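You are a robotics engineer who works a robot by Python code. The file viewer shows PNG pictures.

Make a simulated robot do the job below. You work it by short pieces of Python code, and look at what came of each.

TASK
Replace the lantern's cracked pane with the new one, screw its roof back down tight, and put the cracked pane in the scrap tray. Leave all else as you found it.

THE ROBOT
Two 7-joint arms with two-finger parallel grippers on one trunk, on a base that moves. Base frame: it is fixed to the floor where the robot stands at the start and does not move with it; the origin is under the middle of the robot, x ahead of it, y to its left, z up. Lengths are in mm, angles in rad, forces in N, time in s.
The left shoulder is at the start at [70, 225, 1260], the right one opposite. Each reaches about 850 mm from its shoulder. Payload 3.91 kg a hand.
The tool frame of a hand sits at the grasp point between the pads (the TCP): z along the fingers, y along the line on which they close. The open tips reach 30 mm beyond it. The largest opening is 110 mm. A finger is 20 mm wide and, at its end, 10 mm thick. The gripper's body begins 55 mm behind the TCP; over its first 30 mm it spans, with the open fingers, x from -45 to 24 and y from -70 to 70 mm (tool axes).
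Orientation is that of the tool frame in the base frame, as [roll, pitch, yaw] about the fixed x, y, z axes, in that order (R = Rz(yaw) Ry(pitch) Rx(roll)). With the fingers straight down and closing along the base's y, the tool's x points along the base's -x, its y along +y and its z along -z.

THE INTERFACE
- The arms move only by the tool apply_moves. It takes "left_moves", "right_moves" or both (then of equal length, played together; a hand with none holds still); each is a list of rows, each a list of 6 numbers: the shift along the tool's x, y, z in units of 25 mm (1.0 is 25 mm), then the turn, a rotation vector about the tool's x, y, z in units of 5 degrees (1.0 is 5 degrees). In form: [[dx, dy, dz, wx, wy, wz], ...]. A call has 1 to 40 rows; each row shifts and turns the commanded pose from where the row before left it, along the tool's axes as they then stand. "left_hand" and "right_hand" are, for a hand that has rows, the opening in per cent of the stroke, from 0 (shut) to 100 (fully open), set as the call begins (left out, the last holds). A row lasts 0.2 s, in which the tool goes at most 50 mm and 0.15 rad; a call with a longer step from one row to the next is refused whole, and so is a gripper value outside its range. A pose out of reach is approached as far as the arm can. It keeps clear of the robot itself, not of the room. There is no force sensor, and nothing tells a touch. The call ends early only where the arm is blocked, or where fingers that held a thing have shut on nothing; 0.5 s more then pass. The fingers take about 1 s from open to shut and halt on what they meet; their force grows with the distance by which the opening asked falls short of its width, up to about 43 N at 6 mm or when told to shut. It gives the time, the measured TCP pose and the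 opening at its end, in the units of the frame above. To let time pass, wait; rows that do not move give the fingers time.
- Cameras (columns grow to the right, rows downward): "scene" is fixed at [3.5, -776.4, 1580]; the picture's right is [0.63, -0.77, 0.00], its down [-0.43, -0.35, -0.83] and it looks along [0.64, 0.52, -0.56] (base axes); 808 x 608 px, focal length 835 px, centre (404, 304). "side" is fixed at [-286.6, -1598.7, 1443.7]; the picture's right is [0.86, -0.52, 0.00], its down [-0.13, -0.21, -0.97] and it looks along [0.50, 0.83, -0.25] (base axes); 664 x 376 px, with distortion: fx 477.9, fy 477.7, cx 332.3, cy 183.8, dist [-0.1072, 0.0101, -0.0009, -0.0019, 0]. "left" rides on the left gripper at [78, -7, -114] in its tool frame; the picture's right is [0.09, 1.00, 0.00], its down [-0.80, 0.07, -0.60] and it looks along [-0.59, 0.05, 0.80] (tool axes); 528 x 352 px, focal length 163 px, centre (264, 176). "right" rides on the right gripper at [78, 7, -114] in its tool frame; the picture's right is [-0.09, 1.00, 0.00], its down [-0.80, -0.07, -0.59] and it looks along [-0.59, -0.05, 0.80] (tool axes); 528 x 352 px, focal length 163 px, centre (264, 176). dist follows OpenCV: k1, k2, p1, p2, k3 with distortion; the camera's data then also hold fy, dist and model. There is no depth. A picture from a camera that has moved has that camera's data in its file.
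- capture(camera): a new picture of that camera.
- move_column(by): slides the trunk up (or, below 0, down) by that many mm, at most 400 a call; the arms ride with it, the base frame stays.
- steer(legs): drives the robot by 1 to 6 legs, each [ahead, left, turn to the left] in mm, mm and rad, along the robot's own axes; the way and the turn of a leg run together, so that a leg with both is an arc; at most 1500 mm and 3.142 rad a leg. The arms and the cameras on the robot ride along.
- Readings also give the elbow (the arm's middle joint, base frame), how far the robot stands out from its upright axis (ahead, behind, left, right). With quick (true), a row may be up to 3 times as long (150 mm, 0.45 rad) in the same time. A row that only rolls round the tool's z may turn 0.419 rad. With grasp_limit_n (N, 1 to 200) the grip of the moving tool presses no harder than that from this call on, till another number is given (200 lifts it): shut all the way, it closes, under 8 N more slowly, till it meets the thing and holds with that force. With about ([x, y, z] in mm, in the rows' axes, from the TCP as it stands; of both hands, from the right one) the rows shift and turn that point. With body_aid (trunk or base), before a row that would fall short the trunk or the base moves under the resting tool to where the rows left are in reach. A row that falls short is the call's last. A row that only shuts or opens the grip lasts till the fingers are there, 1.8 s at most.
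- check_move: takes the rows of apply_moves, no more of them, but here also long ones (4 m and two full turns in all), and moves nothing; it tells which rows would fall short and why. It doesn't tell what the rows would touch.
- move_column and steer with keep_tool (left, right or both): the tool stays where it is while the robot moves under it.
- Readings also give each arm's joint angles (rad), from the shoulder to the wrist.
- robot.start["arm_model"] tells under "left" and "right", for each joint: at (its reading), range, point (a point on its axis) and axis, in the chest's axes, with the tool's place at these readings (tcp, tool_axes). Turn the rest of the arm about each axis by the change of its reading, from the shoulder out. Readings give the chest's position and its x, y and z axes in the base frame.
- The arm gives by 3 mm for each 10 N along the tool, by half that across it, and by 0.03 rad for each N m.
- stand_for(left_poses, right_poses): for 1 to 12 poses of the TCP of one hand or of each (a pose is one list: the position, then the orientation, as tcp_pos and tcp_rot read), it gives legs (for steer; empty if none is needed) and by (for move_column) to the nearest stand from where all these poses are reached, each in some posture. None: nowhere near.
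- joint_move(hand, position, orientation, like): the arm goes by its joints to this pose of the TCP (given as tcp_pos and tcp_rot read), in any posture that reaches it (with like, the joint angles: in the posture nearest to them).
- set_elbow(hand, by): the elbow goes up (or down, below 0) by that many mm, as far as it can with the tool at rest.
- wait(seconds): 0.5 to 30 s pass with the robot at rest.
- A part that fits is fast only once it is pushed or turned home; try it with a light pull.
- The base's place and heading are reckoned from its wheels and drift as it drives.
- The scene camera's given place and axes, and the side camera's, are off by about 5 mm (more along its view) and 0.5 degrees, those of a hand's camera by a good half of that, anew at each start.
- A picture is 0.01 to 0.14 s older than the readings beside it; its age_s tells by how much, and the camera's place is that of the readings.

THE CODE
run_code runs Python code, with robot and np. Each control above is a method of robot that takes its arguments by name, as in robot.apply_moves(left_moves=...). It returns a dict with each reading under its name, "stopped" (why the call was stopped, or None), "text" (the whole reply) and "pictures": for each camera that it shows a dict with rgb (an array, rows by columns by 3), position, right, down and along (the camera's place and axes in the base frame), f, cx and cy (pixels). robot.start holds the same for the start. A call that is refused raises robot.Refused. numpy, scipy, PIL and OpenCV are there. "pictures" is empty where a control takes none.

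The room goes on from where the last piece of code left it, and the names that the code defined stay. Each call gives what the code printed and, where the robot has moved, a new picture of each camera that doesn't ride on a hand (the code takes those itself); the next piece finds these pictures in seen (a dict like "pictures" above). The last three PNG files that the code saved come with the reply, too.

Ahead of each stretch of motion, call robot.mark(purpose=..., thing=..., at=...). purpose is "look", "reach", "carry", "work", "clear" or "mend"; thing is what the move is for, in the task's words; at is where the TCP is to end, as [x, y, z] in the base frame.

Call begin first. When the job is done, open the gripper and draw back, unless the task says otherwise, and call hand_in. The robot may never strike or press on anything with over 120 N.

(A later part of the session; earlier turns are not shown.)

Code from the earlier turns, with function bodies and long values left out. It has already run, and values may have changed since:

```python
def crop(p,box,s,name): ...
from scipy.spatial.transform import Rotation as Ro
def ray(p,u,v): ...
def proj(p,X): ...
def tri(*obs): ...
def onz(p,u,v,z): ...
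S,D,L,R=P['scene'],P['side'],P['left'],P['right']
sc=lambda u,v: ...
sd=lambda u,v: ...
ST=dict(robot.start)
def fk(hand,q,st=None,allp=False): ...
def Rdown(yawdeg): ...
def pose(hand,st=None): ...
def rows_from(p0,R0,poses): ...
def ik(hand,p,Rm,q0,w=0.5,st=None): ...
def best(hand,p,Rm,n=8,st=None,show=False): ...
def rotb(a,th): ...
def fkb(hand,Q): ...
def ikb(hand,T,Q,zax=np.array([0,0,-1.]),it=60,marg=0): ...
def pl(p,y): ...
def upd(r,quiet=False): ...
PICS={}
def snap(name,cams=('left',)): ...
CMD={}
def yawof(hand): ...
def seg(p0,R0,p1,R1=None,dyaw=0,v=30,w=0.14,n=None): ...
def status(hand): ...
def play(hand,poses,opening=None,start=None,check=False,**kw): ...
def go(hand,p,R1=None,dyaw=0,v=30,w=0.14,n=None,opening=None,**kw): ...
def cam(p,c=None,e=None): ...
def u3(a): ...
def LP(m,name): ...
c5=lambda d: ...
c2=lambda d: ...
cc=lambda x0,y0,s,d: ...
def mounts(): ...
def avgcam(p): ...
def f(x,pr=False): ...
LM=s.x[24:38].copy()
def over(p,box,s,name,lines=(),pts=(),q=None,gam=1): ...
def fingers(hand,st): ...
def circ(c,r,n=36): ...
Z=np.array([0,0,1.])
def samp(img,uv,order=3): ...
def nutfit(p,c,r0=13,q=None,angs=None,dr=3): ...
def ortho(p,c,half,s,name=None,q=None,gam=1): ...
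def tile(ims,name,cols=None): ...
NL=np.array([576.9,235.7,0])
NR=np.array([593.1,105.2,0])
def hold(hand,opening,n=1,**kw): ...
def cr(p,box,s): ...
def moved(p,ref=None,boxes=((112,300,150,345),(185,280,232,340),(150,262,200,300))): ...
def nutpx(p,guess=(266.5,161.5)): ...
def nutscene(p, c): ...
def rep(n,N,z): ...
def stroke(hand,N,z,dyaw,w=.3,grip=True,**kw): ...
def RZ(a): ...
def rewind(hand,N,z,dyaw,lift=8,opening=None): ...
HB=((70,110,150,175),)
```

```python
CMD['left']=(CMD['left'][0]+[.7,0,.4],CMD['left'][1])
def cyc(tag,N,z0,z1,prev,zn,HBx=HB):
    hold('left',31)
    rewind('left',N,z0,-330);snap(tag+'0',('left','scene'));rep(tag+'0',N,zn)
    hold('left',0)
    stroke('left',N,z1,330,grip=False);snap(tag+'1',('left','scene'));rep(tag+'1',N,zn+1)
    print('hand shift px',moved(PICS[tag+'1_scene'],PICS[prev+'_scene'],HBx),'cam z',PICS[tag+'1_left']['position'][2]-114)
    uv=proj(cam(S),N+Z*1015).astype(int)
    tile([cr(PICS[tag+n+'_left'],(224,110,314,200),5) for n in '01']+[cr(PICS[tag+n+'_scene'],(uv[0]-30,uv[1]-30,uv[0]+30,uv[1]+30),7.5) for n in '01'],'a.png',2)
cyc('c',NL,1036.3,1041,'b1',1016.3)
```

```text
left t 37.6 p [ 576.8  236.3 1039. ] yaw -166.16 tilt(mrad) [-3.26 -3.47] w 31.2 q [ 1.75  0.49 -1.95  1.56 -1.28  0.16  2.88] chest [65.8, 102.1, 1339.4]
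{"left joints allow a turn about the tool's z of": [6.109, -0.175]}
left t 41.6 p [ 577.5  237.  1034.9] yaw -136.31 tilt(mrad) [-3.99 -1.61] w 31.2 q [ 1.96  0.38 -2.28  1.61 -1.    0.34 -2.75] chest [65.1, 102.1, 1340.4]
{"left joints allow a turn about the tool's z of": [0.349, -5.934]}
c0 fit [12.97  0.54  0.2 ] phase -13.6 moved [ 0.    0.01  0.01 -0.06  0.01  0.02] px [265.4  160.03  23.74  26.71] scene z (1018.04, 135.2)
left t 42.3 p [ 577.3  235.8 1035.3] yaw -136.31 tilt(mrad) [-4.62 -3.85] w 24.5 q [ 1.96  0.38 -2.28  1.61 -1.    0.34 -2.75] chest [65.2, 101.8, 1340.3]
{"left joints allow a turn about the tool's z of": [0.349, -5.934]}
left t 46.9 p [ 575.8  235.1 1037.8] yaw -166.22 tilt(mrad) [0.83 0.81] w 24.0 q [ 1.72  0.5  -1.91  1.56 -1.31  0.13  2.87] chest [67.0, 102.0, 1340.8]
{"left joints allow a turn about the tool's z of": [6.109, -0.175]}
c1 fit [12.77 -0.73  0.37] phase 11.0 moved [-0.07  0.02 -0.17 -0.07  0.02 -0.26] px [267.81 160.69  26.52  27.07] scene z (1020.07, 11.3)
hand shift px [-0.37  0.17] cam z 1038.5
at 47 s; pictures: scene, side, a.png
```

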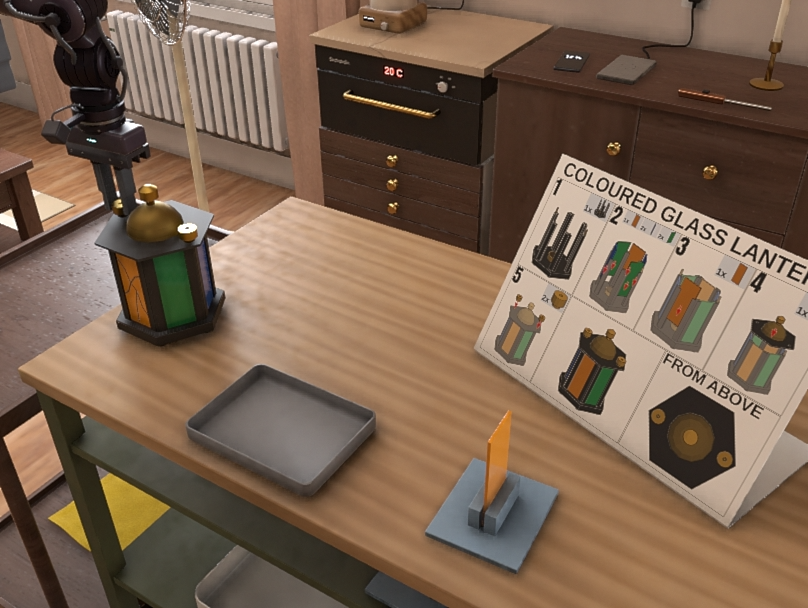

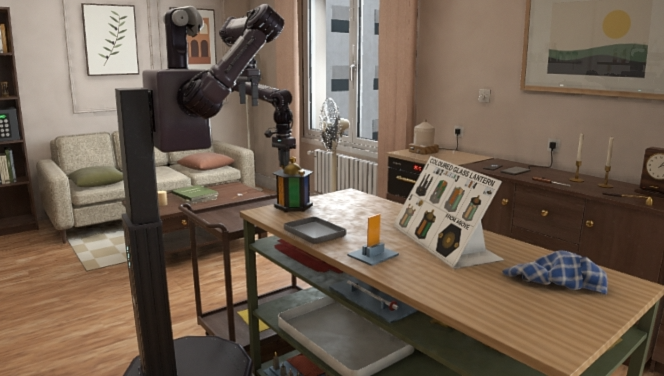

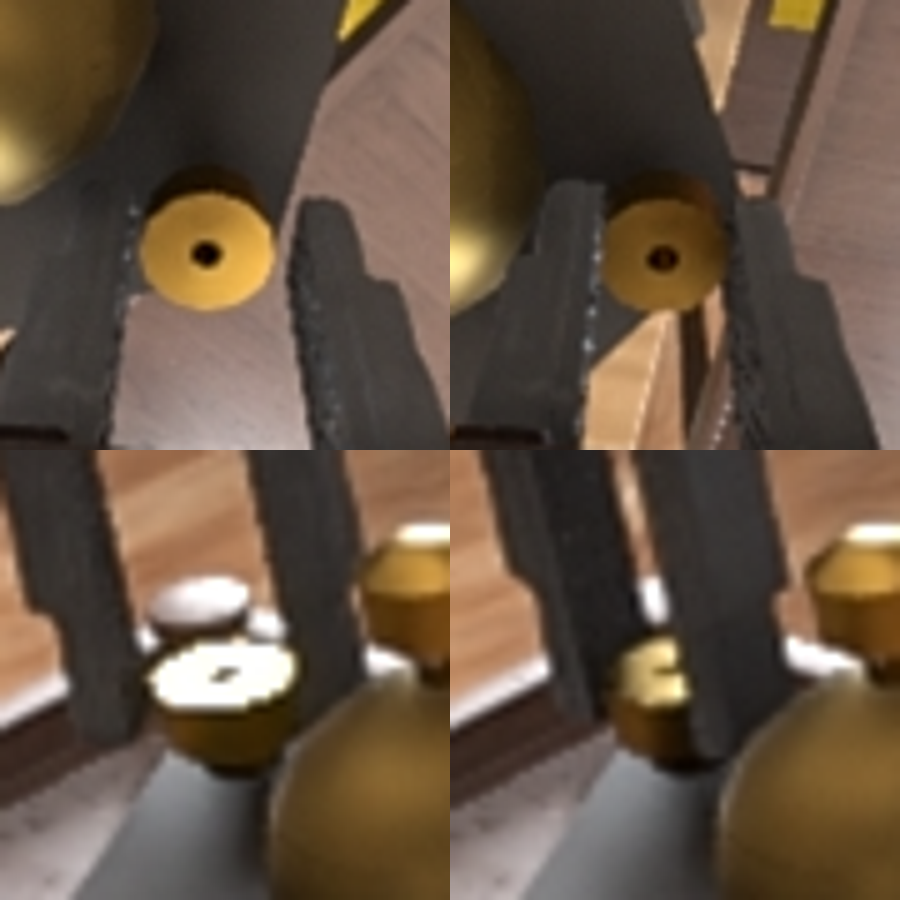

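```python
cyc('d',NL,1037.8,1041.4,'c1',1018.4)
```

```text
left t 47.9 p [ 577.2  236.7 1040.1] yaw -166.16 tilt(mrad) [-1.11  0.34] w 31.2 q [ 1.73  0.5  -1.91  1.56 -1.31  0.14  2.86] chest [66.3, 102.1, 1339.3]
{"left joints allow a turn about the tool's z of": [6.109, -0.175]}
left t 51.9 p [ 576.8  235.6 1037.3] yaw -136.13 tilt(mrad) [-3.99 -1.62] w 31.2 q [ 1.98  0.37 -2.3   1.62 -0.98  0.35 -2.74] chest [66.1, 102.1, 1339.6]
{"left joints allow a turn about the tool's z of": [0.349, -5.934]}
d0 fit [12.91 -0.87 -0.06] phase 10.2 moved [-0.06  0.05 -0.17 -0.08  0.01 -0.24] px [266.58 160.19  23.6   26.68] scene z (1019.62, 154.0)
left t 53.3 p [ 576.6  235.8 1037.6] yaw -135.96 tilt(mrad) [-0.39  1.84] w 24.6 q [ 1.98  0.37 -2.3   1.62 -0.98  0.35 -2.73] chest [66.1, 101.8, 1339.6]
{"left joints allow a turn about the tool's z of": [0.349, -5.934]}
left t 57.9 p [ 578.2  236.2 1038.4] yaw -166.16 tilt(mrad) [ 0.37 -5.67] w 24.2 q [ 1.75  0.5  -1.95  1.57 -1.28  0.16  2.88] chest [67.5, 100.1, 1340.2]
{"left joints allow a turn about the tool's z of": [6.109, -0.175]}
d1 fit [12.58 -1.33  0.61] phase 12.1 moved [-0.09  0.03 -0.18 -0.08 -0.02 -0.27] px [267.68 158.87  25.7   27.26] scene z (1023.2, 26.4)
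hand shift px [ 0.21 -1.52] cam z 1039.7
at 58 s; pictures: scene, side, a.png
```

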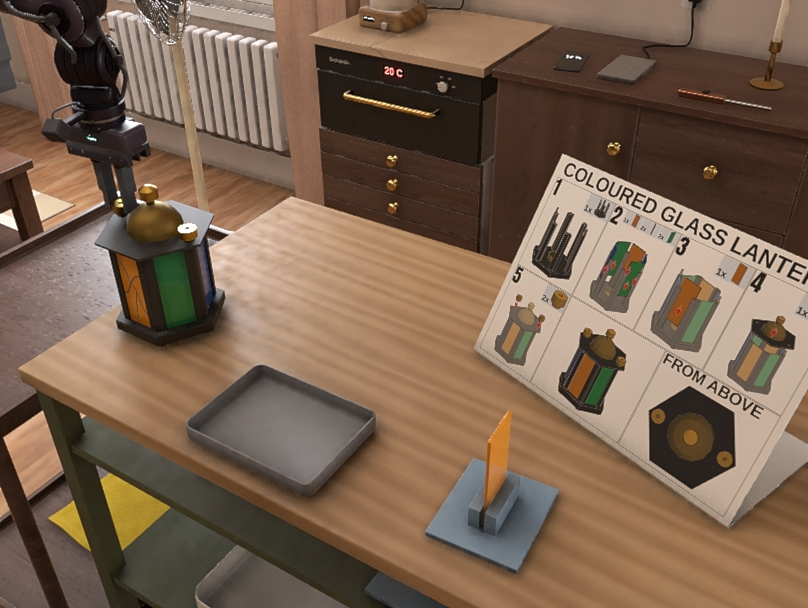

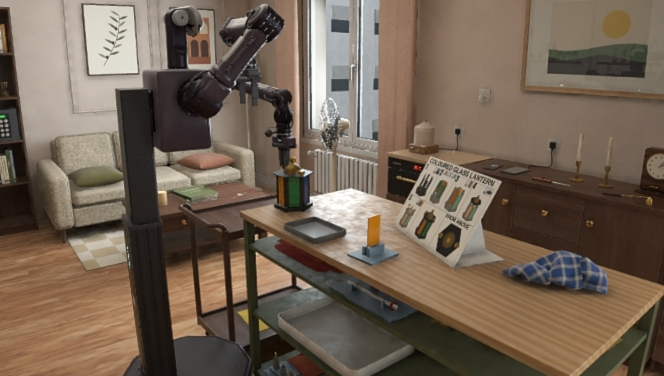

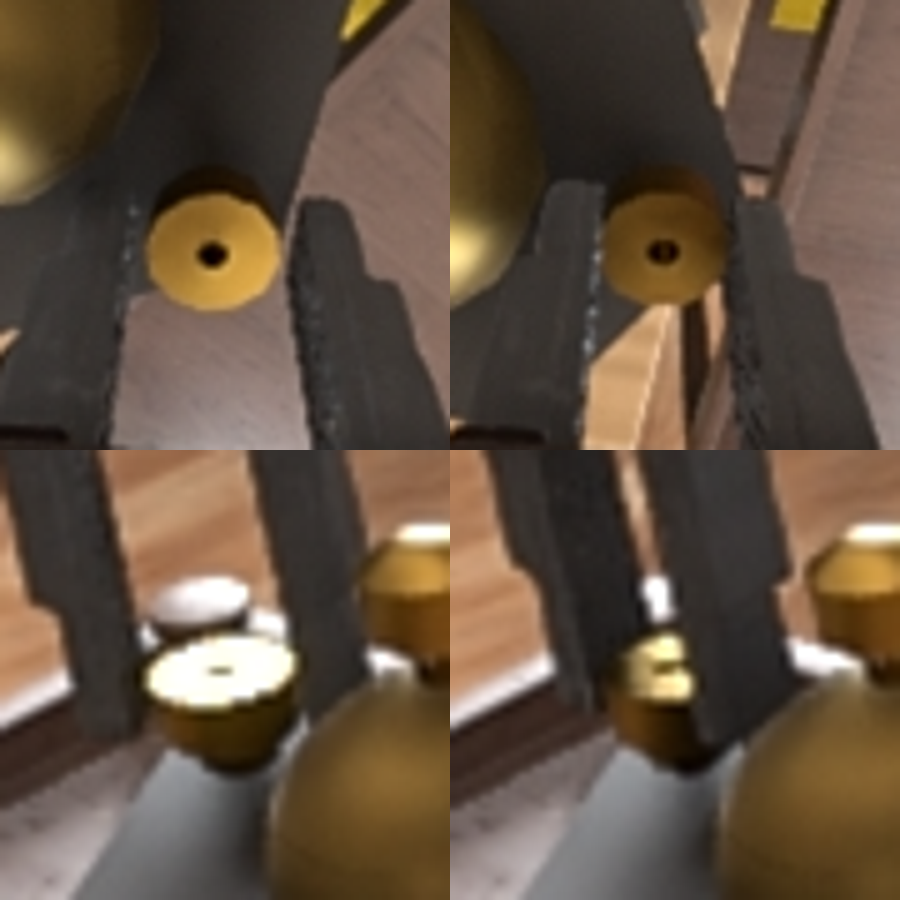

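```python
cyc('e',NL,1039.0,1042.8,'d1',1019.8)
```

```text
left t 59.1 p [ 577.4  236.5 1041.8] yaw -166.16 tilt(mrad) [-0.6  -5.91] w 31.2 q [ 1.76  0.5  -1.94  1.57 -1.28  0.16  2.88] chest [67.5, 101.6, 1340.0]
{"left joints allow a turn about the tool's z of": [6.109, -0.175]}
left t 63.1 p [ 576.7  238.3 1038.4] yaw -136.19 tilt(mrad) [-2.58 -1.65] w 31.2 q [ 2.    0.36 -2.33  1.63 -0.96  0.36 -2.72] chest [67.4, 101.6, 1340.2]
{"left joints allow a turn about the tool's z of": [0.349, -5.934]}
e0 fit [12.82 -0.63  0.06] phase 3.3 moved [-0.06  0.02 -0.18 -0.08  0.   -0.23] px [265.24 159.94  23.7   26.41] scene z (1021.2, 152.0)
left t 63.8 p [ 577.3  236.5 1038. ] yaw -136.31 tilt(mrad) [-2.48 -3.19] w 24.8 q [ 2.    0.37 -2.33  1.63 -0.95  0.37 -2.73] chest [66.8, 102.4, 1341.2]
{"left joints allow a turn about the tool's z of": [0.349, -5.934]}
left t 68.4 p [ 576.4  236.3 1043.8] yaw -166.27 tilt(mrad) [-2.3  -3.23] w 24.2 q [ 1.73  0.51 -1.9   1.56 -1.32  0.14  2.86] chest [66.7, 102.6, 1341.1]
{"left joints allow a turn about the tool's z of": [6.109, -0.175]}
e1 fit [12.78 -0.02  1.05] phase 14.6 moved [-0.08 -0.01 -0.17 -0.12  0.06 -0.38] px [267.75 159.48  25.89  28.19] scene z (1025.28, 28.9)
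hand shift px [-1.38 -3.1 ] cam z 1044.8
at 68 s; pictures: scene, side, a.png
```

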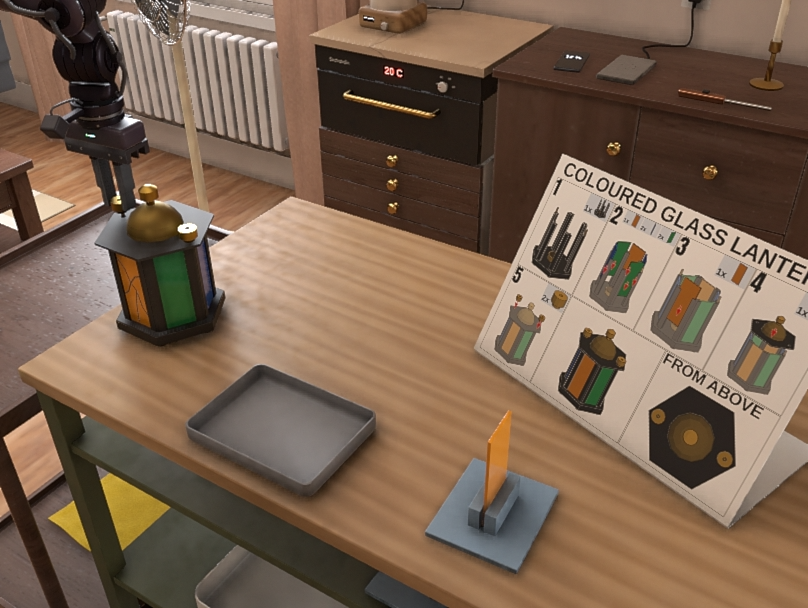

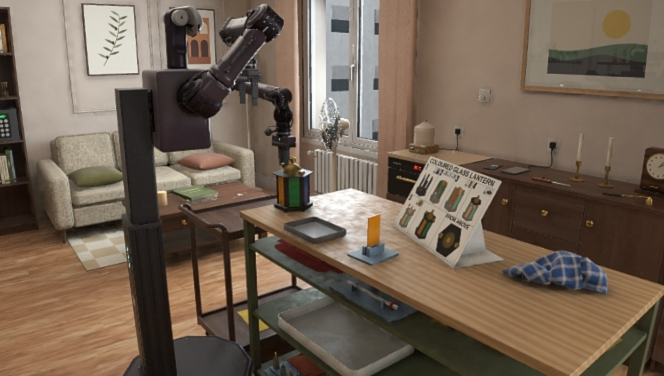

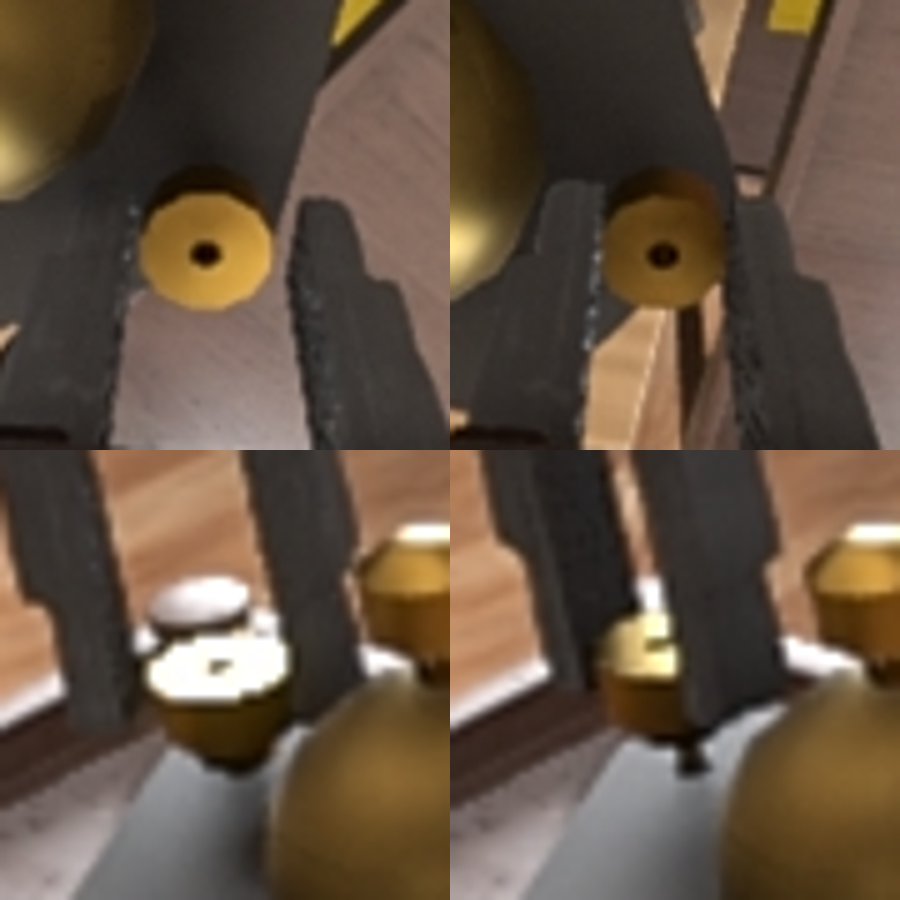

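```python
from scipy.spatial.transform import Slerp
def path(hand,wps,v=35,acc=10,r=30,w=.14,start=None,vend=None):
    # wps: (pos, R or None, extra yaw) ; corners rounded; eased speed
    p0,R0=start or CMD[hand];dense=[(p0,R0)];idx=[0]
    for wp in wps:
        p=np.array(wp[0],float);R1=wp[1] if len(wp)>1 else None;dy=wp[2] if len(wp)>2 else 0
        dense+=seg(*dense[-1],p,R1,dy,v=1.0,w=w/v);idx.append(len(dense)-1)
    Pp=np.array([d[0] for d in dense]);Rs=Ro.from_matrix(np.array([d[1] for d in dense]));Q=Pp.copy()
    for j in range(1,len(idx)-1):
        k=idx[j];h=int(min(r,(k-idx[j-1])/2,(idx[j+1]-k)/2))
        for i in range(-h,h+1):
            if h: t=(i+h)/(2*h);Q[k+i]=(1-t)**2*Pp[k-h]+2*t*(1-t)*Pp[k]+t*t*Pp[k+h]
    Ln=len(dense)-1;n=1
    while True:
        sp=np.minimum(v,np.minimum(acc*np.arange(1,n+1),acc*np.arange(n,0,-1)-acc/2))
        if sp.sum()>=Ln: break
        n+=1
    s=np.clip(np.cumsum(sp)/sp.sum()*Ln,0,Ln);sl=Slerp(np.arange(Ln+1),Rs)
    return [(np.array([np.interp(a,np.arange(Ln+1),Q[:,k]) for k in range(3)]),sl(a).as_matrix()) for a in s]
SL=np.array([430,195,0.]);SR=np.array([438,125,0.])
robot.mark(purpose='carry',thing="left nut, to the table",at=[430,195,875])
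go('left',NL+Z*1060,n=4);snap('f0',('left','scene','side'));print(moved(PICS['f0_scene']))
tile([cr(PICS['f0_left'],(224,100,314,190),7),cr(PICS['f0_scene'],(90,175,150,235),10.5)],'a.png')
ps=path('left',[(NL+Z*1072,),([470,206,1055],),(SL+Z*975,),(SL+Z*888,)]);print(len(ps));play('left',ps,check=True)
```

```text
left t 69.4 p [ 576.   236.7 1061.1] yaw -166.39 tilt(mrad) [-1.35  1.31] w 24.2 q [ 1.82  0.49 -1.97  1.59 -1.29  0.21  2.89] chest [66.7, 102.9, 1341.0]
{"left joints allow a turn about the tool's z of": [6.109, -0.175]}
[-0.07 -0.02 -0.17 -0.12  0.06 -0.36]
12
left hand would fall short: row 4, 5, 6 (row 4: joint 5, 7 at its end (1 is at the shoulder); short by 13.0 mm and 0.017 rad; another posture of the arm reaches the last pose; with body_aid the robot looks for a place from which the rows are in reach)
at 69 s; pictures: scene, side, a.png
```

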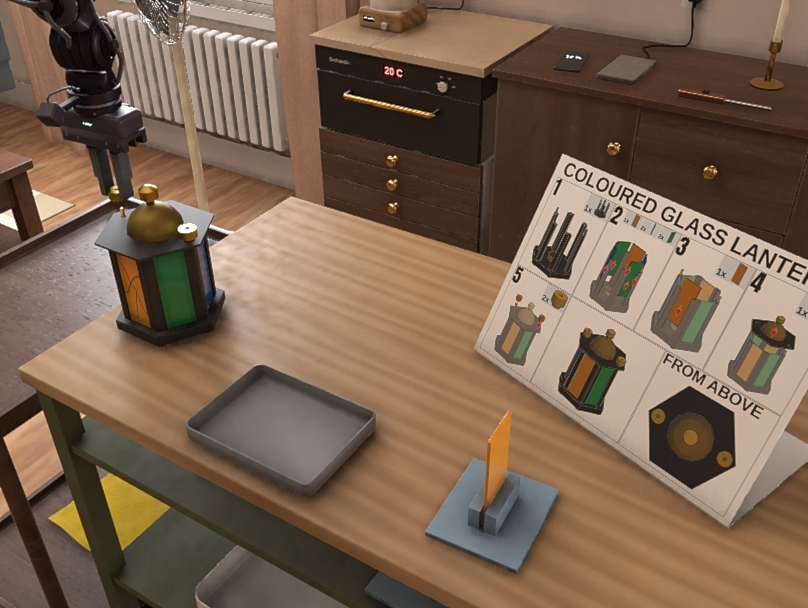

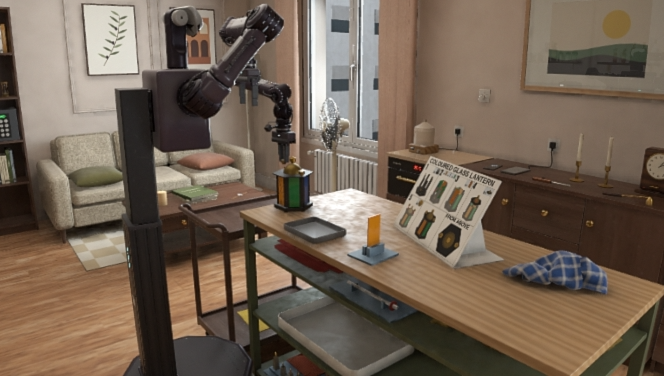

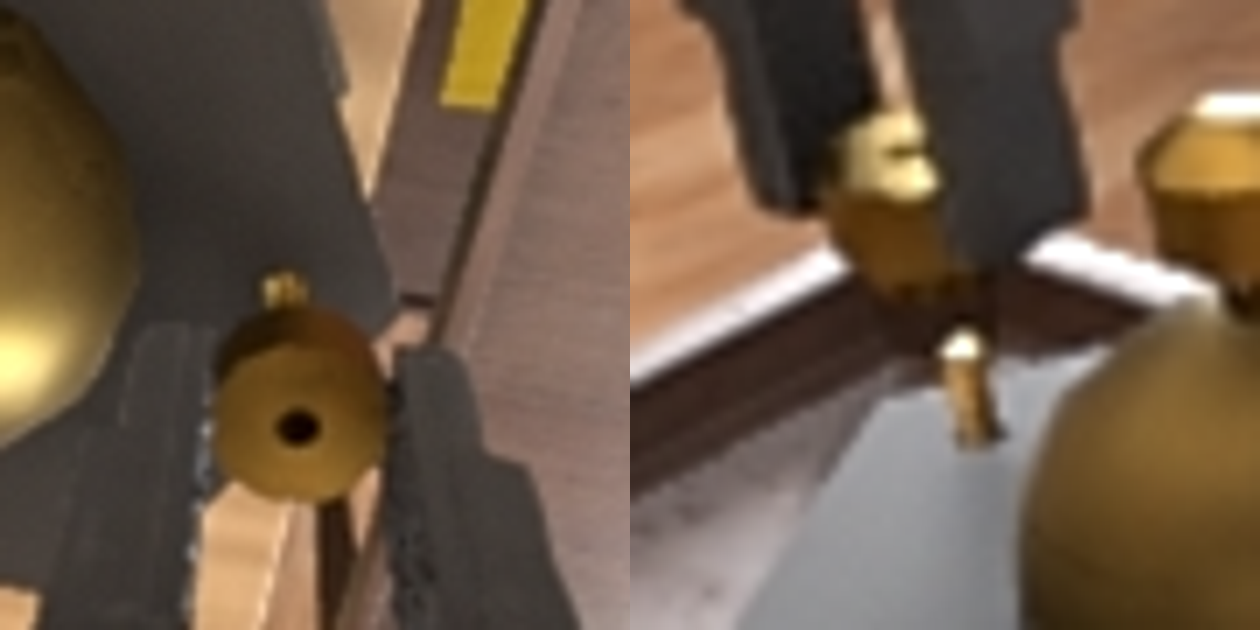

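```python
def ok(hand,ps):
    t=robot.check_move(**{hand+'_moves':rows_from(*CMD[hand],ps)})['text'];print(len(ps),t);return 'row ' not in t
ps=path('left',[([500,215,1068],None,-24),(SL+Z*1010,None,-5),(SL+Z*888,)],r=40)
if ok('left',ps):
    play('left',ps);snap('f1',('left','scene','side'))
    t,Rm=pose('left')
    ls=fingers('left',ST)+[circ(t-Z*18.5,13),circ(t-Z*38,7),circ(SL+Z*837,7)]
    tile([cr(PICS['f1_left'],(224,100,314,190),7),over(PICS['f1_scene'],(40,300,130,390),7,None,ls)],'a.png')
```

```text
13 every row is in reach
at 69 s; pictures: scene, side
```

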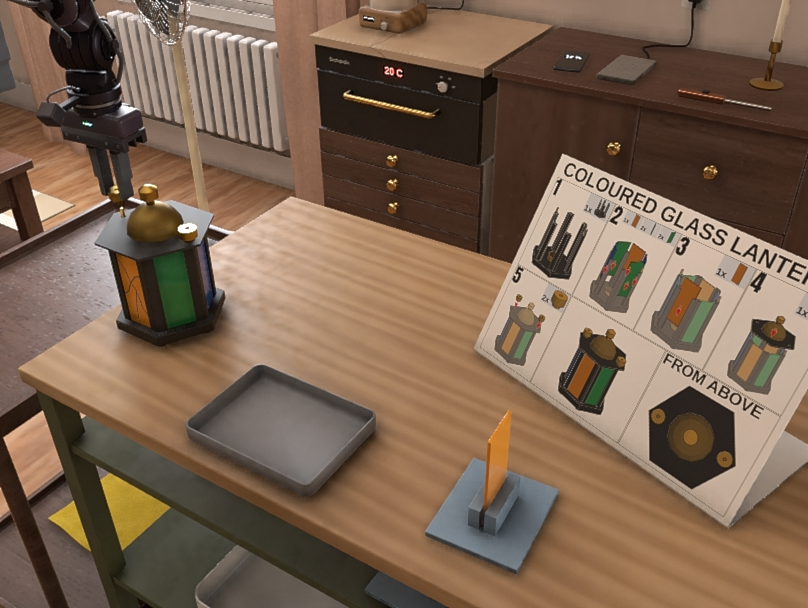

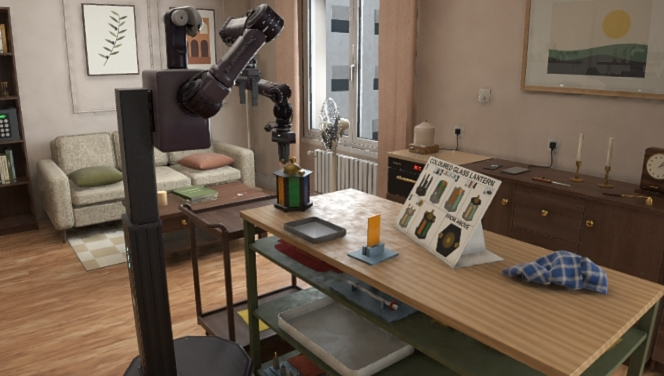

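```python
def ok(hand,ps):
    t=robot.check_move(**{hand+'_moves':rows_from(*CMD[hand],ps)})['text'];print(len(ps),t);return 'every row is in reach' in t
play('left',ps);snap('f1',('left','scene','side'))
t,Rm=pose('left')
ls=fingers('left',ST)+[circ(t-Z*18.5,13),circ(t-Z*38,7),circ(SL+Z*837,7)]
tile([cr(PICS['f1_left'],(224,100,314,190),7),over(PICS['f1_scene'],(40,300,130,390),7,None,ls)],'a.png')
crop(PICS['f1_left'],(0,0,528,352),2,'b.png')
```

```text
left t 72.4 p [430.4 195.2 888.2] yaw 165.01 tilt(mrad) [ 2.04 -0.12] w 24.2 q [ 1.46  0.45 -2.1   1.84 -1.03 -0.25  2.66] chest [65.4, 102.2, 1339.2]
{"left joints allow a turn about the tool's z of": [5.934, -0.349]}
at 72 s; pictures: scene, side, a.png, b.png
```

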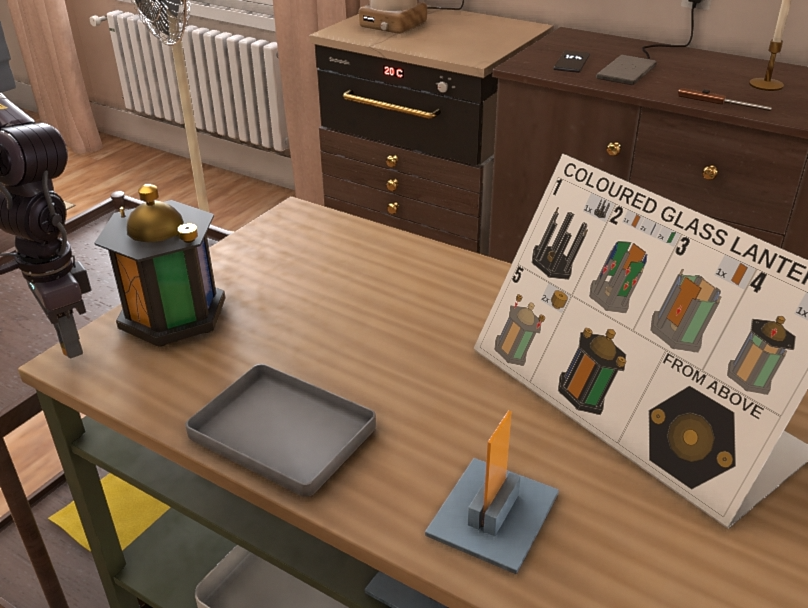

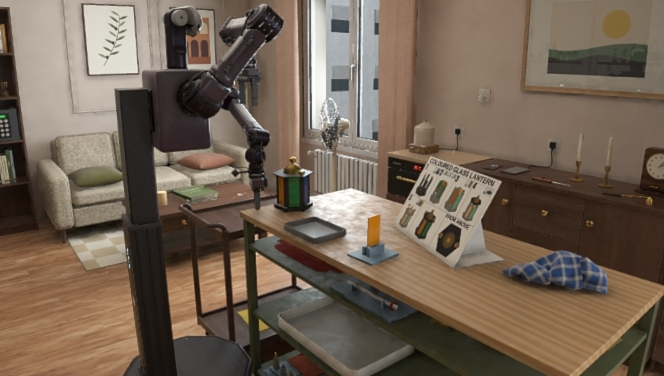

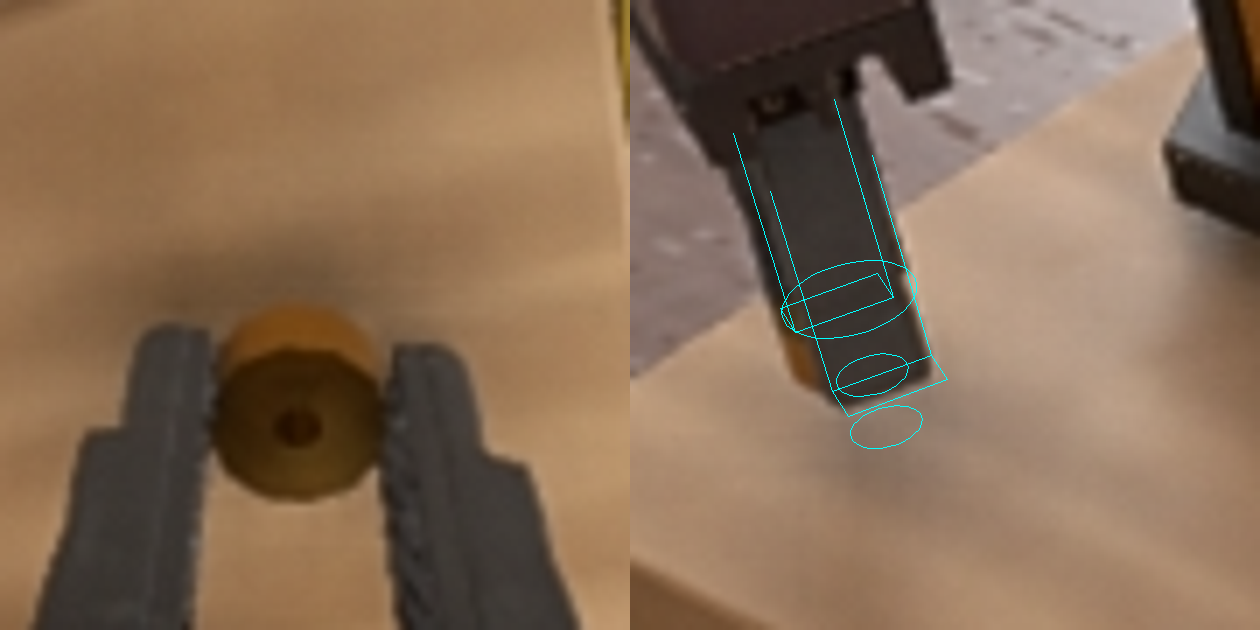

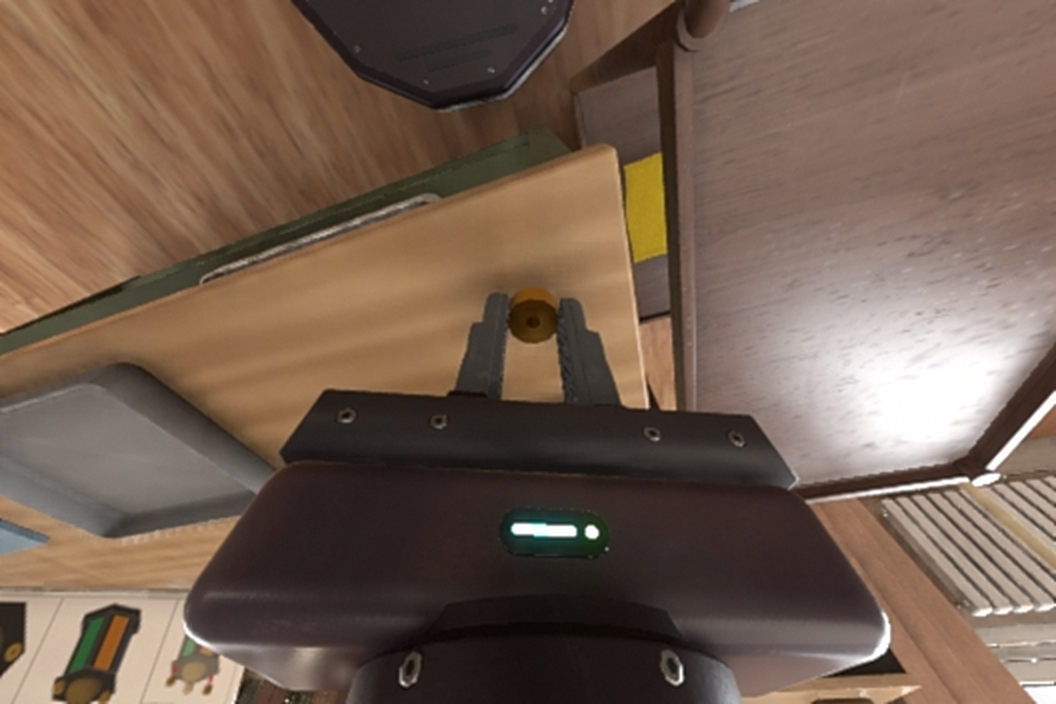

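```python
q=cam(avgcam(PICS['f1_left']))
print(proj(q,LP(LM,'T1'))*2)
ps=path('left',[(SL+Z*873,)],v=6,acc=4);play('left',ps);snap('f2',('left','scene'))
print(PICS['f2_left']['position'][2]-114,PICS['f1_left']['position'][2]-114)
print('hand shift',moved(PICS['f2_scene'],PICS['f1_scene'],((25,255,85,325),)),proj(cam(S),SL+Z*960)-proj(cam(S),SL+Z*975))
tile([cr(PICS['f2_left'],(224,100,314,190),7),cr(PICS['f2_scene'],(40,300,130,390),7)],'a.png')
```

```text
[613.85 146.24]
left t 73.4 p [428.8 196.5 879.4] yaw 165.01 tilt(mrad) [ 3.97 -0.64] w 24.2 q [ 1.44  0.44 -2.11  1.81 -1.01 -0.26  2.64] chest [63.7, 100.7, 1340.2]
{"left joints allow a turn about the tool's z of": [5.76, -0.524]}
879.6 889.1
hand shift [1.12 5.93] [2.79 9.28]
at 73 s; pictures: scene, side, a.png
```

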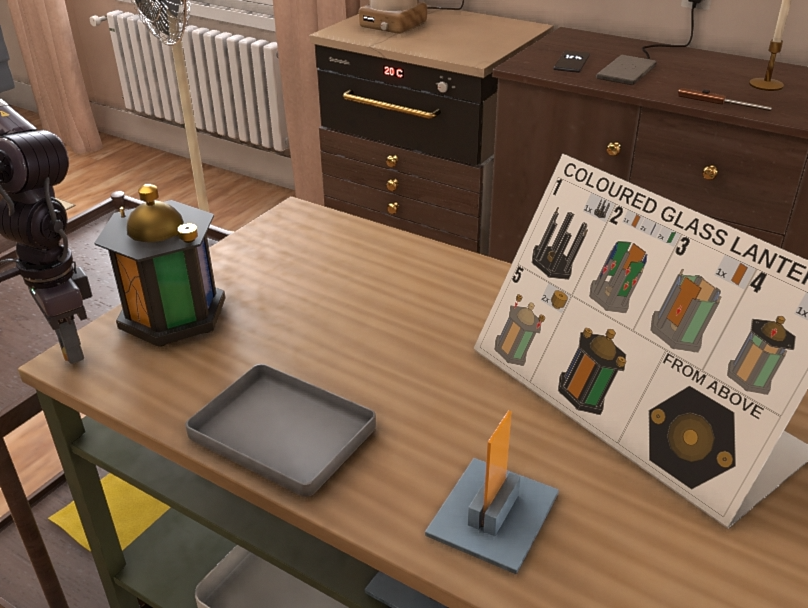

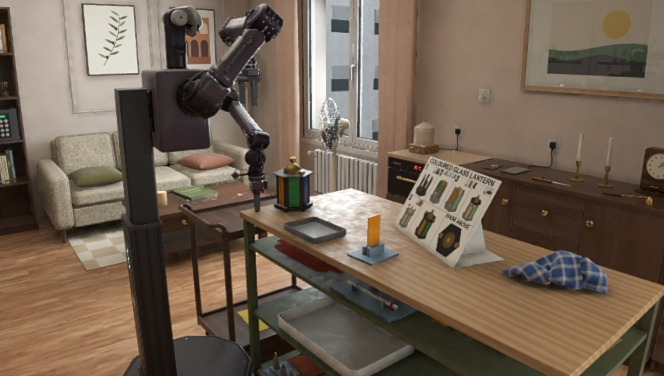

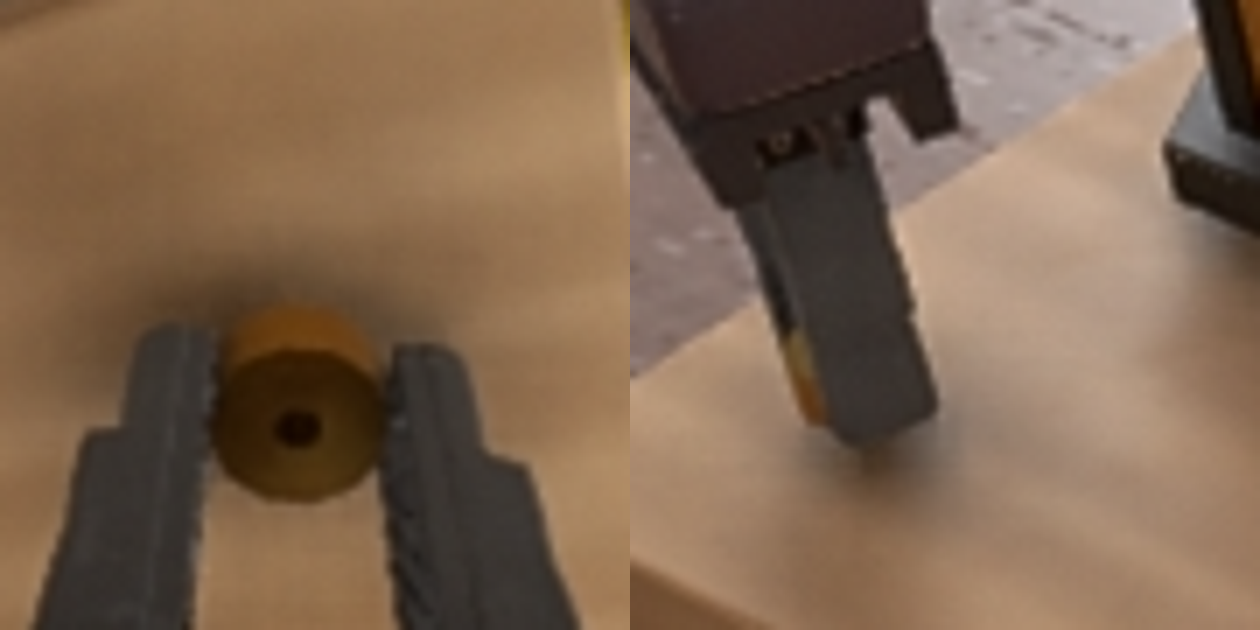

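```python
go('left',SL+Z*878.3,n=1)
robot.mark(purpose='clear',thing="left nut",at=[430,195,950])
hold('left',36);snap('f3',('left','scene'))
robot.mark(purpose='reach',thing="right nut of the lantern's roof",at=[593.3,105.5,1035])
ps=path('left',[(SL+Z*950,),([490,165,1070],None,-110),([560,122,1085],None,-70)],r=40,acc=14,w=.148)
ps2=path('left',[(NR+Z*1066,None,-128.5)],start=ps[-1],acc=14,w=.148)
print(len(ps),len(ps2))
if ok('left',ps[::2]+ps2):
    play('left',ps);snap('g0',('left','scene'));play('left',ps2,opening=33);snap('g1',('left','scene'))
    for n in['g0','g1']:
        co,H=nutfit(PICS[n+'_left'],NR+Z*1014.35);print(co,H[12])
    tile([cr(PICS['f3_left'],(224,100,314,190),5),cr(PICS['g1_scene'],(40,300,130,390),5),cr(PICS['g0_left'],(224,100,314,190),5),cr(PICS['g1_left'],(224,100,314,190),5)],'a.png',2)
```

```text
left t 74.1 p [430.8 195.2 879.2] yaw 165.01 tilt(mrad) [ 0.55 -1.8 ] w 24.2 q [ 1.44  0.44 -2.11  1.82 -1.02 -0.26  2.64] chest [64.9, 102.3, 1338.7]
{"left joints allow a turn about the tool's z of": [5.76, -0.524]}
left t 75.8 p [430.5 195.1 879.3] yaw 164.55 tilt(mrad) [ 0.27 -2.77] w 36.0 q [ 1.44  0.44 -2.11  1.82 -1.01 -0.26  2.63] chest [64.6, 102.2, 1338.8]
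{"left joints allow a turn about the tool's z of": [5.76, -0.524]}
26 18
31 every row is in reach
left t 81.4 p [ 560.1  121.4 1087.1] yaw -15.18 tilt(mrad) [-4.02  0.48] w 36.0 q [ 2.1   0.09 -2.25  1.58 -0.94  0.52 -0.36] chest [65.2, 101.4, 1338.8]
{"left joints allow a turn about the tool's z of": [2.793, -3.491]}
left t 85.3 p [ 592.7  104.8 1065.9] yaw -143.81 tilt(mrad) [2.5  5.04] w 33.0 q [ 2.06 -0.05 -2.37  1.41 -0.82  0.6  -2.59] chest [65.5, 101.5, 1339.1]
{"left joints allow a turn about the tool's z of": [0.524, -5.934]}
[12.72  1.14  0.41] (np.float64(0.03), np.float64(7.3))
[13.14  0.64  0.11] (np.float64(0.05), np.float64(8.4))
at 85 s; pictures: scene, side, a.png
```

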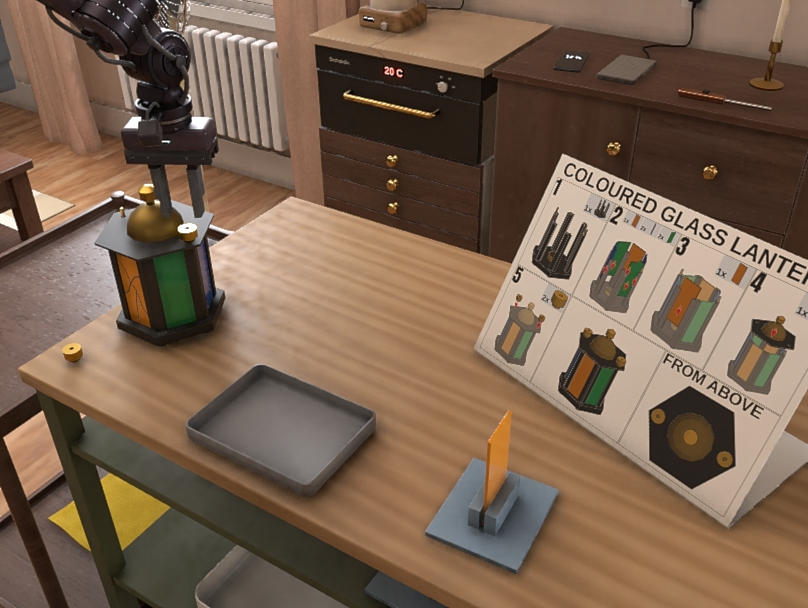

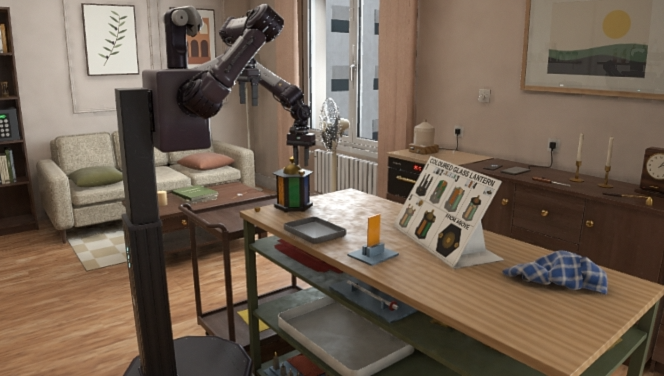

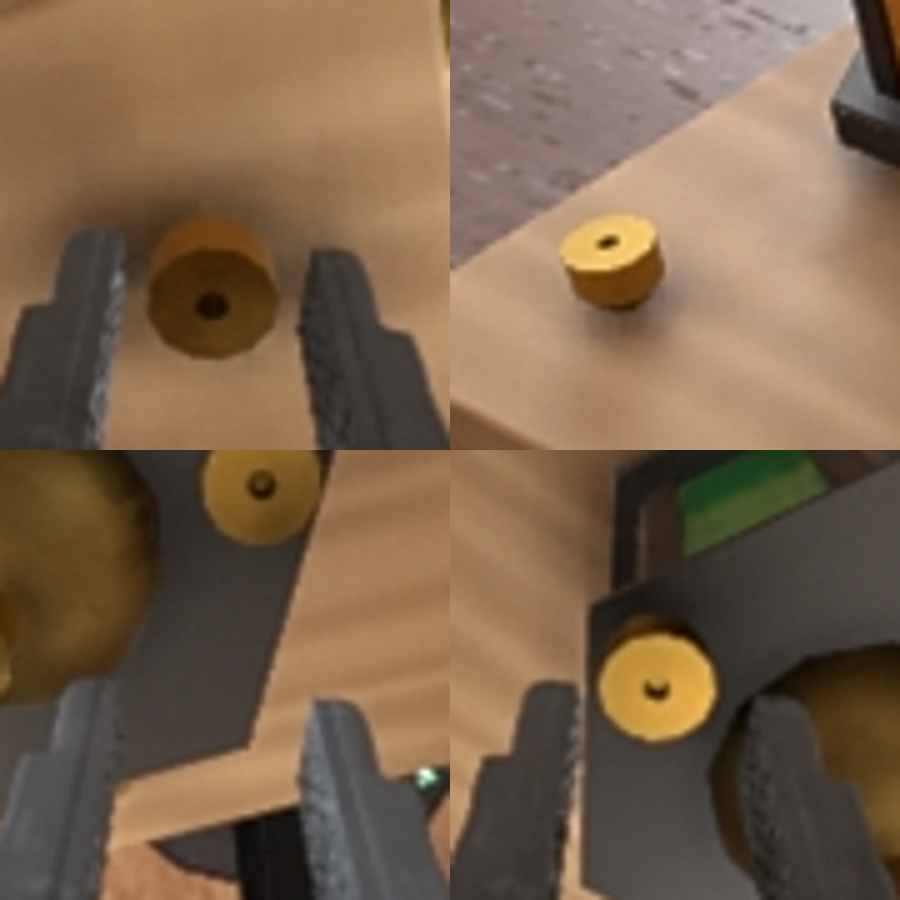

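```python
NR=np.array([593.8,105.4,0])
play('left',path('left',[(NR+Z*1035,)],v=14,acc=8),opening=29.8);snap('g2',('left','scene'))
hold('left',0)
robot.mark(purpose='work',thing="unscrew the right nut of the lantern's roof",at=[593.8,105.4,1043])
go('left',NR+Z*1035,dyaw=16,n=3);snap('g3',('left','scene'))
rep('g2',NR,1014.35);rep('g3',NR,1014.35)
if np.abs(moved(PICS['g3_scene'],PICS['g1_scene'])).max()<.7:
    stroke('left',NR,1036.5,310,grip=False);snap('g4',('left','scene'));rep('g4',NR,1015.7)
tile([cr(PICS[n+'_left'],(224,110,314,200),5) for n in['g2','g3']],'a.png',2)
```

```text
left t 87.0 p [ 593.4  105.5 1035. ] yaw -143.81 tilt(mrad) [0.89 3.86] w 29.8 q [ 2.   -0.07 -2.4   1.38 -0.79  0.56 -2.59] chest [65.6, 100.9, 1339.0]
{"left joints allow a turn about the tool's z of": [0.524, -5.934]}
left t 87.9 p [ 594.   106.2 1035.6] yaw -143.70 tilt(mrad) [ 1.91 -4.29] w 24.7 q [ 2.   -0.06 -2.4   1.38 -0.78  0.56 -2.59] chest [66.9, 99.7, 1340.1]
{"left joints allow a turn about the tool's z of": [0.524, -5.934]}
left t 89.0 p [ 593.9  106.2 1035.7] yaw -128.11 tilt(mrad) [ 2.38 -4.41] w 24.7 q [ 1.94 -0.02 -2.3   1.36 -0.91  0.5  -2.4 ] chest [67.4, 100.1, 1340.1]
{"left joints allow a turn about the tool's z of": [0.698, -5.76]}
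g2 fit [13.09  0.22  0.18] phase 7.2 moved [-0.03  0.01 -0.17  0.01  0.03 -0.4 ] px [264.7  158.97  25.03  28.88] scene z (1013.9, 131.6)
g3 fit [13.09 -0.36  1.05] phase -6.6 moved [-0.04  0.04 -0.16  0.    0.02 -0.31] px [266.32 158.64  25.36  29.21] scene z (1014.05, 136.3)
left t 93.4 p [ 593.4  104.  1036.5] yaw -177.56 tilt(mrad) [ 3.02 -0.46] w 24.6 q [ 1.68  0.1  -1.88  1.24 -1.32  0.19  2.76] chest [65.8, 99.2, 1341.1]
{"left joints allow a turn about the tool's z of": [6.109, -0.349]}
code19:6: RuntimeWarning: invalid value encountered in scalar divide
  yy,xx=np.mgrid[:18,:28];u=x0+.5+(m*xx).sum()/m.sum();v=y0+.5+(m*yy).sum()/m.sum()
g4 fit [12.46 -0.86 -0.04] phase 7.6 moved [-0.09  0.04 -0.16 -0.05  0.02 -0.32] px [265.38 159.27  26.43  28.25] scene z (nan, 0.0)
at 93 s; pictures: scene, side, a.png
```

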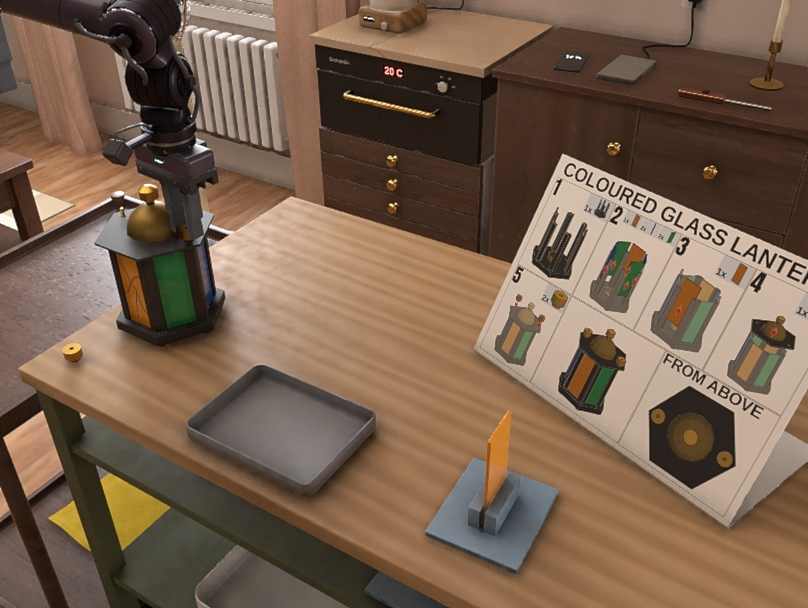

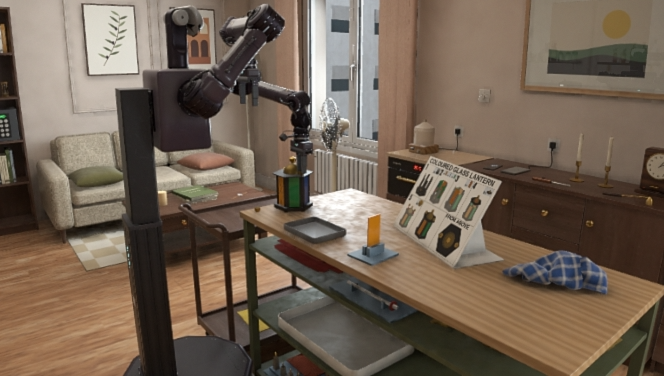

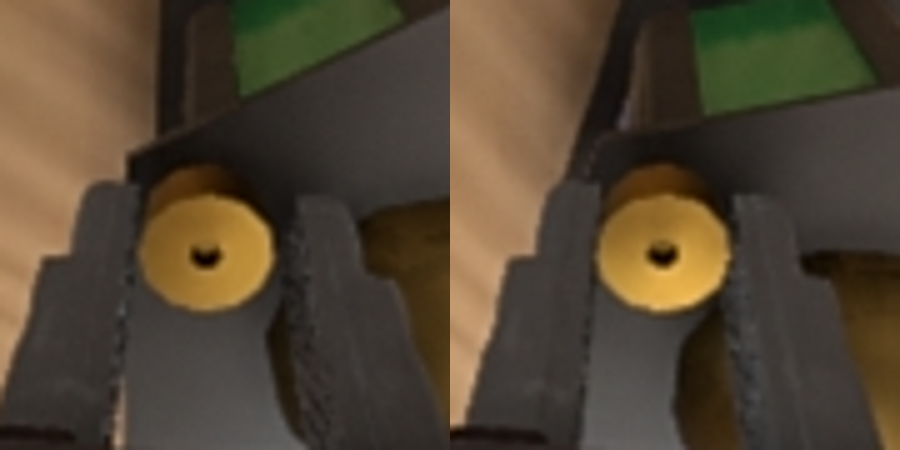

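```python
NR=np.array([594.2,104.9,0])
import warnings;warnings.simplefilter('ignore')
def status(hand):
    p,Rm=pose(hand)
    print(hand,'t',ST['time_s'],'p',p,'d',p-CMD[hand][0],'yaw %.2f'%yawof(hand),'tilt',Rm[:2,2]*1000,'w',ST[hand+'_width'],'q',np.array(ST[hand+'_joint angles']))
def play(hand,poses,opening=None,start=None,**kw):
    p0,R0=start or CMD[hand]
    a={hand+'_moves':rows_from(p0,R0,poses)}
    if opening is not None: a[hand+'_hand']=float(min(100,opening/1.1))
    r=upd(robot.apply_moves(**a,**kw),True);CMD[hand]=poses[-1];status(hand)
    extra=[k for k in r if k not in robot.start and 'allow a turn' not in k]
    if extra: print({k:r[k] for k in extra})
    if r.get('stopped'): raise RuntimeError(r['stopped'])
    return r
for i in range(1,4):
    z=1035+1.4*i
    hold('left',31);rewind('left',NR,z,-337.5);snap('h%d'%i,('left','scene'));rep('h%d'%i,NR,1014.35+1.4*i)
    assert np.abs(moved(PICS['h%d_scene'%i],PICS['g1_scene'])).max()<1
    hold('left',0);stroke('left',NR,z+1.6,337.5,grip=False)
snap('h4',('left','scene'));print(moved(PICS['h4_scene']))
tile([cr(PICS[n+'_left'],(224,110,314,200),4) for n in['h1','h2','h3']]+[cr(PICS[n+'_scene'],(157,200,217,260),6) for n in['h1','h2','h3']],'a.png',3)
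```

```text
left t 94.8 p [ 592.9  105.4 1038.5] d [-0.9  0.   2. ] yaw -177.39 tilt [ 6.01 -0.13] w 30.6 q [ 1.68  0.1  -1.88  1.24 -1.32  0.19  2.77]
left t 99.6 p [ 594.3  105.  1037.2] d [0.1 0.1 0.8] yaw -155.27 tilt [-3.74  3.33] w 30.6 q [ 1.98 -0.06 -2.37  1.36 -0.83  0.56 -2.82]
h1 fit [13.14 -0.6   0.05] phase 14.7 moved [-0.08  0.05 -0.16  0.02 -0.04 -0.23] px [264.92 158.38  28.07  28.83] scene z (1014.71, 121.2)
left t 100.6 p [ 594.1  104.6 1037.6] d [-0.1 -0.3  1.2] yaw -155.27 tilt [-3.74  3.33] w 24.6 q [ 1.98 -0.06 -2.37  1.36 -0.83  0.56 -2.82]
left t 105.2 p [ 593.3  104.4 1037.9] d [-0.9 -0.5 -0.1] yaw -177.79 tilt [0.86 3.63] w 24.0 q [ 1.7   0.09 -1.91  1.24 -1.31  0.22  2.77]
left t 106.2 p [ 594.   106.9 1038.4] d [-0.2  2.   0.4] yaw -177.79 tilt [0.86 3.63] w 31.0 q [ 1.7   0.09 -1.91  1.24 -1.31  0.22  2.76]
left t 110.1 p [ 593.1  104.  1038.8] d [-1.1 -0.9  1. ] yaw -155.27 tilt [-4.16  4.24] w 31.0 q [ 2.01 -0.07 -2.41  1.38 -0.77  0.58 -2.78]
h2 fit [12.99 -0.97 -0.47] phase 11.6 moved [-0.09  0.03 -0.16  0.03 -0.04 -0.29] px [264.56 158.78  27.69  28.47] scene z (1015.61, 119.0)
left t 111.1 p [ 594.6  103.8 1038.8] d [ 0.4 -1.1  1. ] yaw -155.27 tilt [-3.32  2.43] w 25.1 q [ 2.01 -0.07 -2.41  1.38 -0.77  0.58 -2.78]
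left t 115.7 p [ 594.4  105.2 1038.6] d [ 0.2  0.3 -0.8] yaw -177.73 tilt [-2.18  4.51] w 25.2 q [ 1.7   0.09 -1.9   1.24 -1.31  0.22  2.77]
left t 116.4 p [ 593.2  104.4 1041.1] d [-1.  -0.5  1.7] yaw -177.73 tilt [-2.14  3.51] w 31.0 q [ 1.7   0.09 -1.9   1.23 -1.31  0.23  2.76]
left t 120.5 p [ 593.8  106.  1039.8] d [-0.4  1.1  0.6] yaw -155.56 tilt [-3.22  4.68] w 31.0 q [ 2.   -0.06 -2.38  1.37 -0.81  0.57 -2.81]
h3 fit [13.13 -1.11 -0.14] phase -12.3 moved [-0.09  0.03 -0.17  0.   -0.04 -0.18] px [264.37 157.86  28.17  28.58] scene z (1016.4, 120.2)
left t 121.2 p [ 592.9  104.7 1040. ] d [-1.3 -0.2  0.8] yaw -155.62 tilt [ 1.07 -2.36] w 24.5 q [ 2.   -0.05 -2.38  1.38 -0.8   0.56 -2.81]
left t 125.8 p [ 593.3  105.  1041.5] d [-0.9  0.1  0.7] yaw -177.96 tilt [-3.09  2.48] w 24.3 q [ 1.7   0.09 -1.88  1.23 -1.33  0.21  2.75]
[-0.09 -0.01 -0.18 -0.04  0.03 -0.18]
at 126 s; pictures: scene, side, a.png
```

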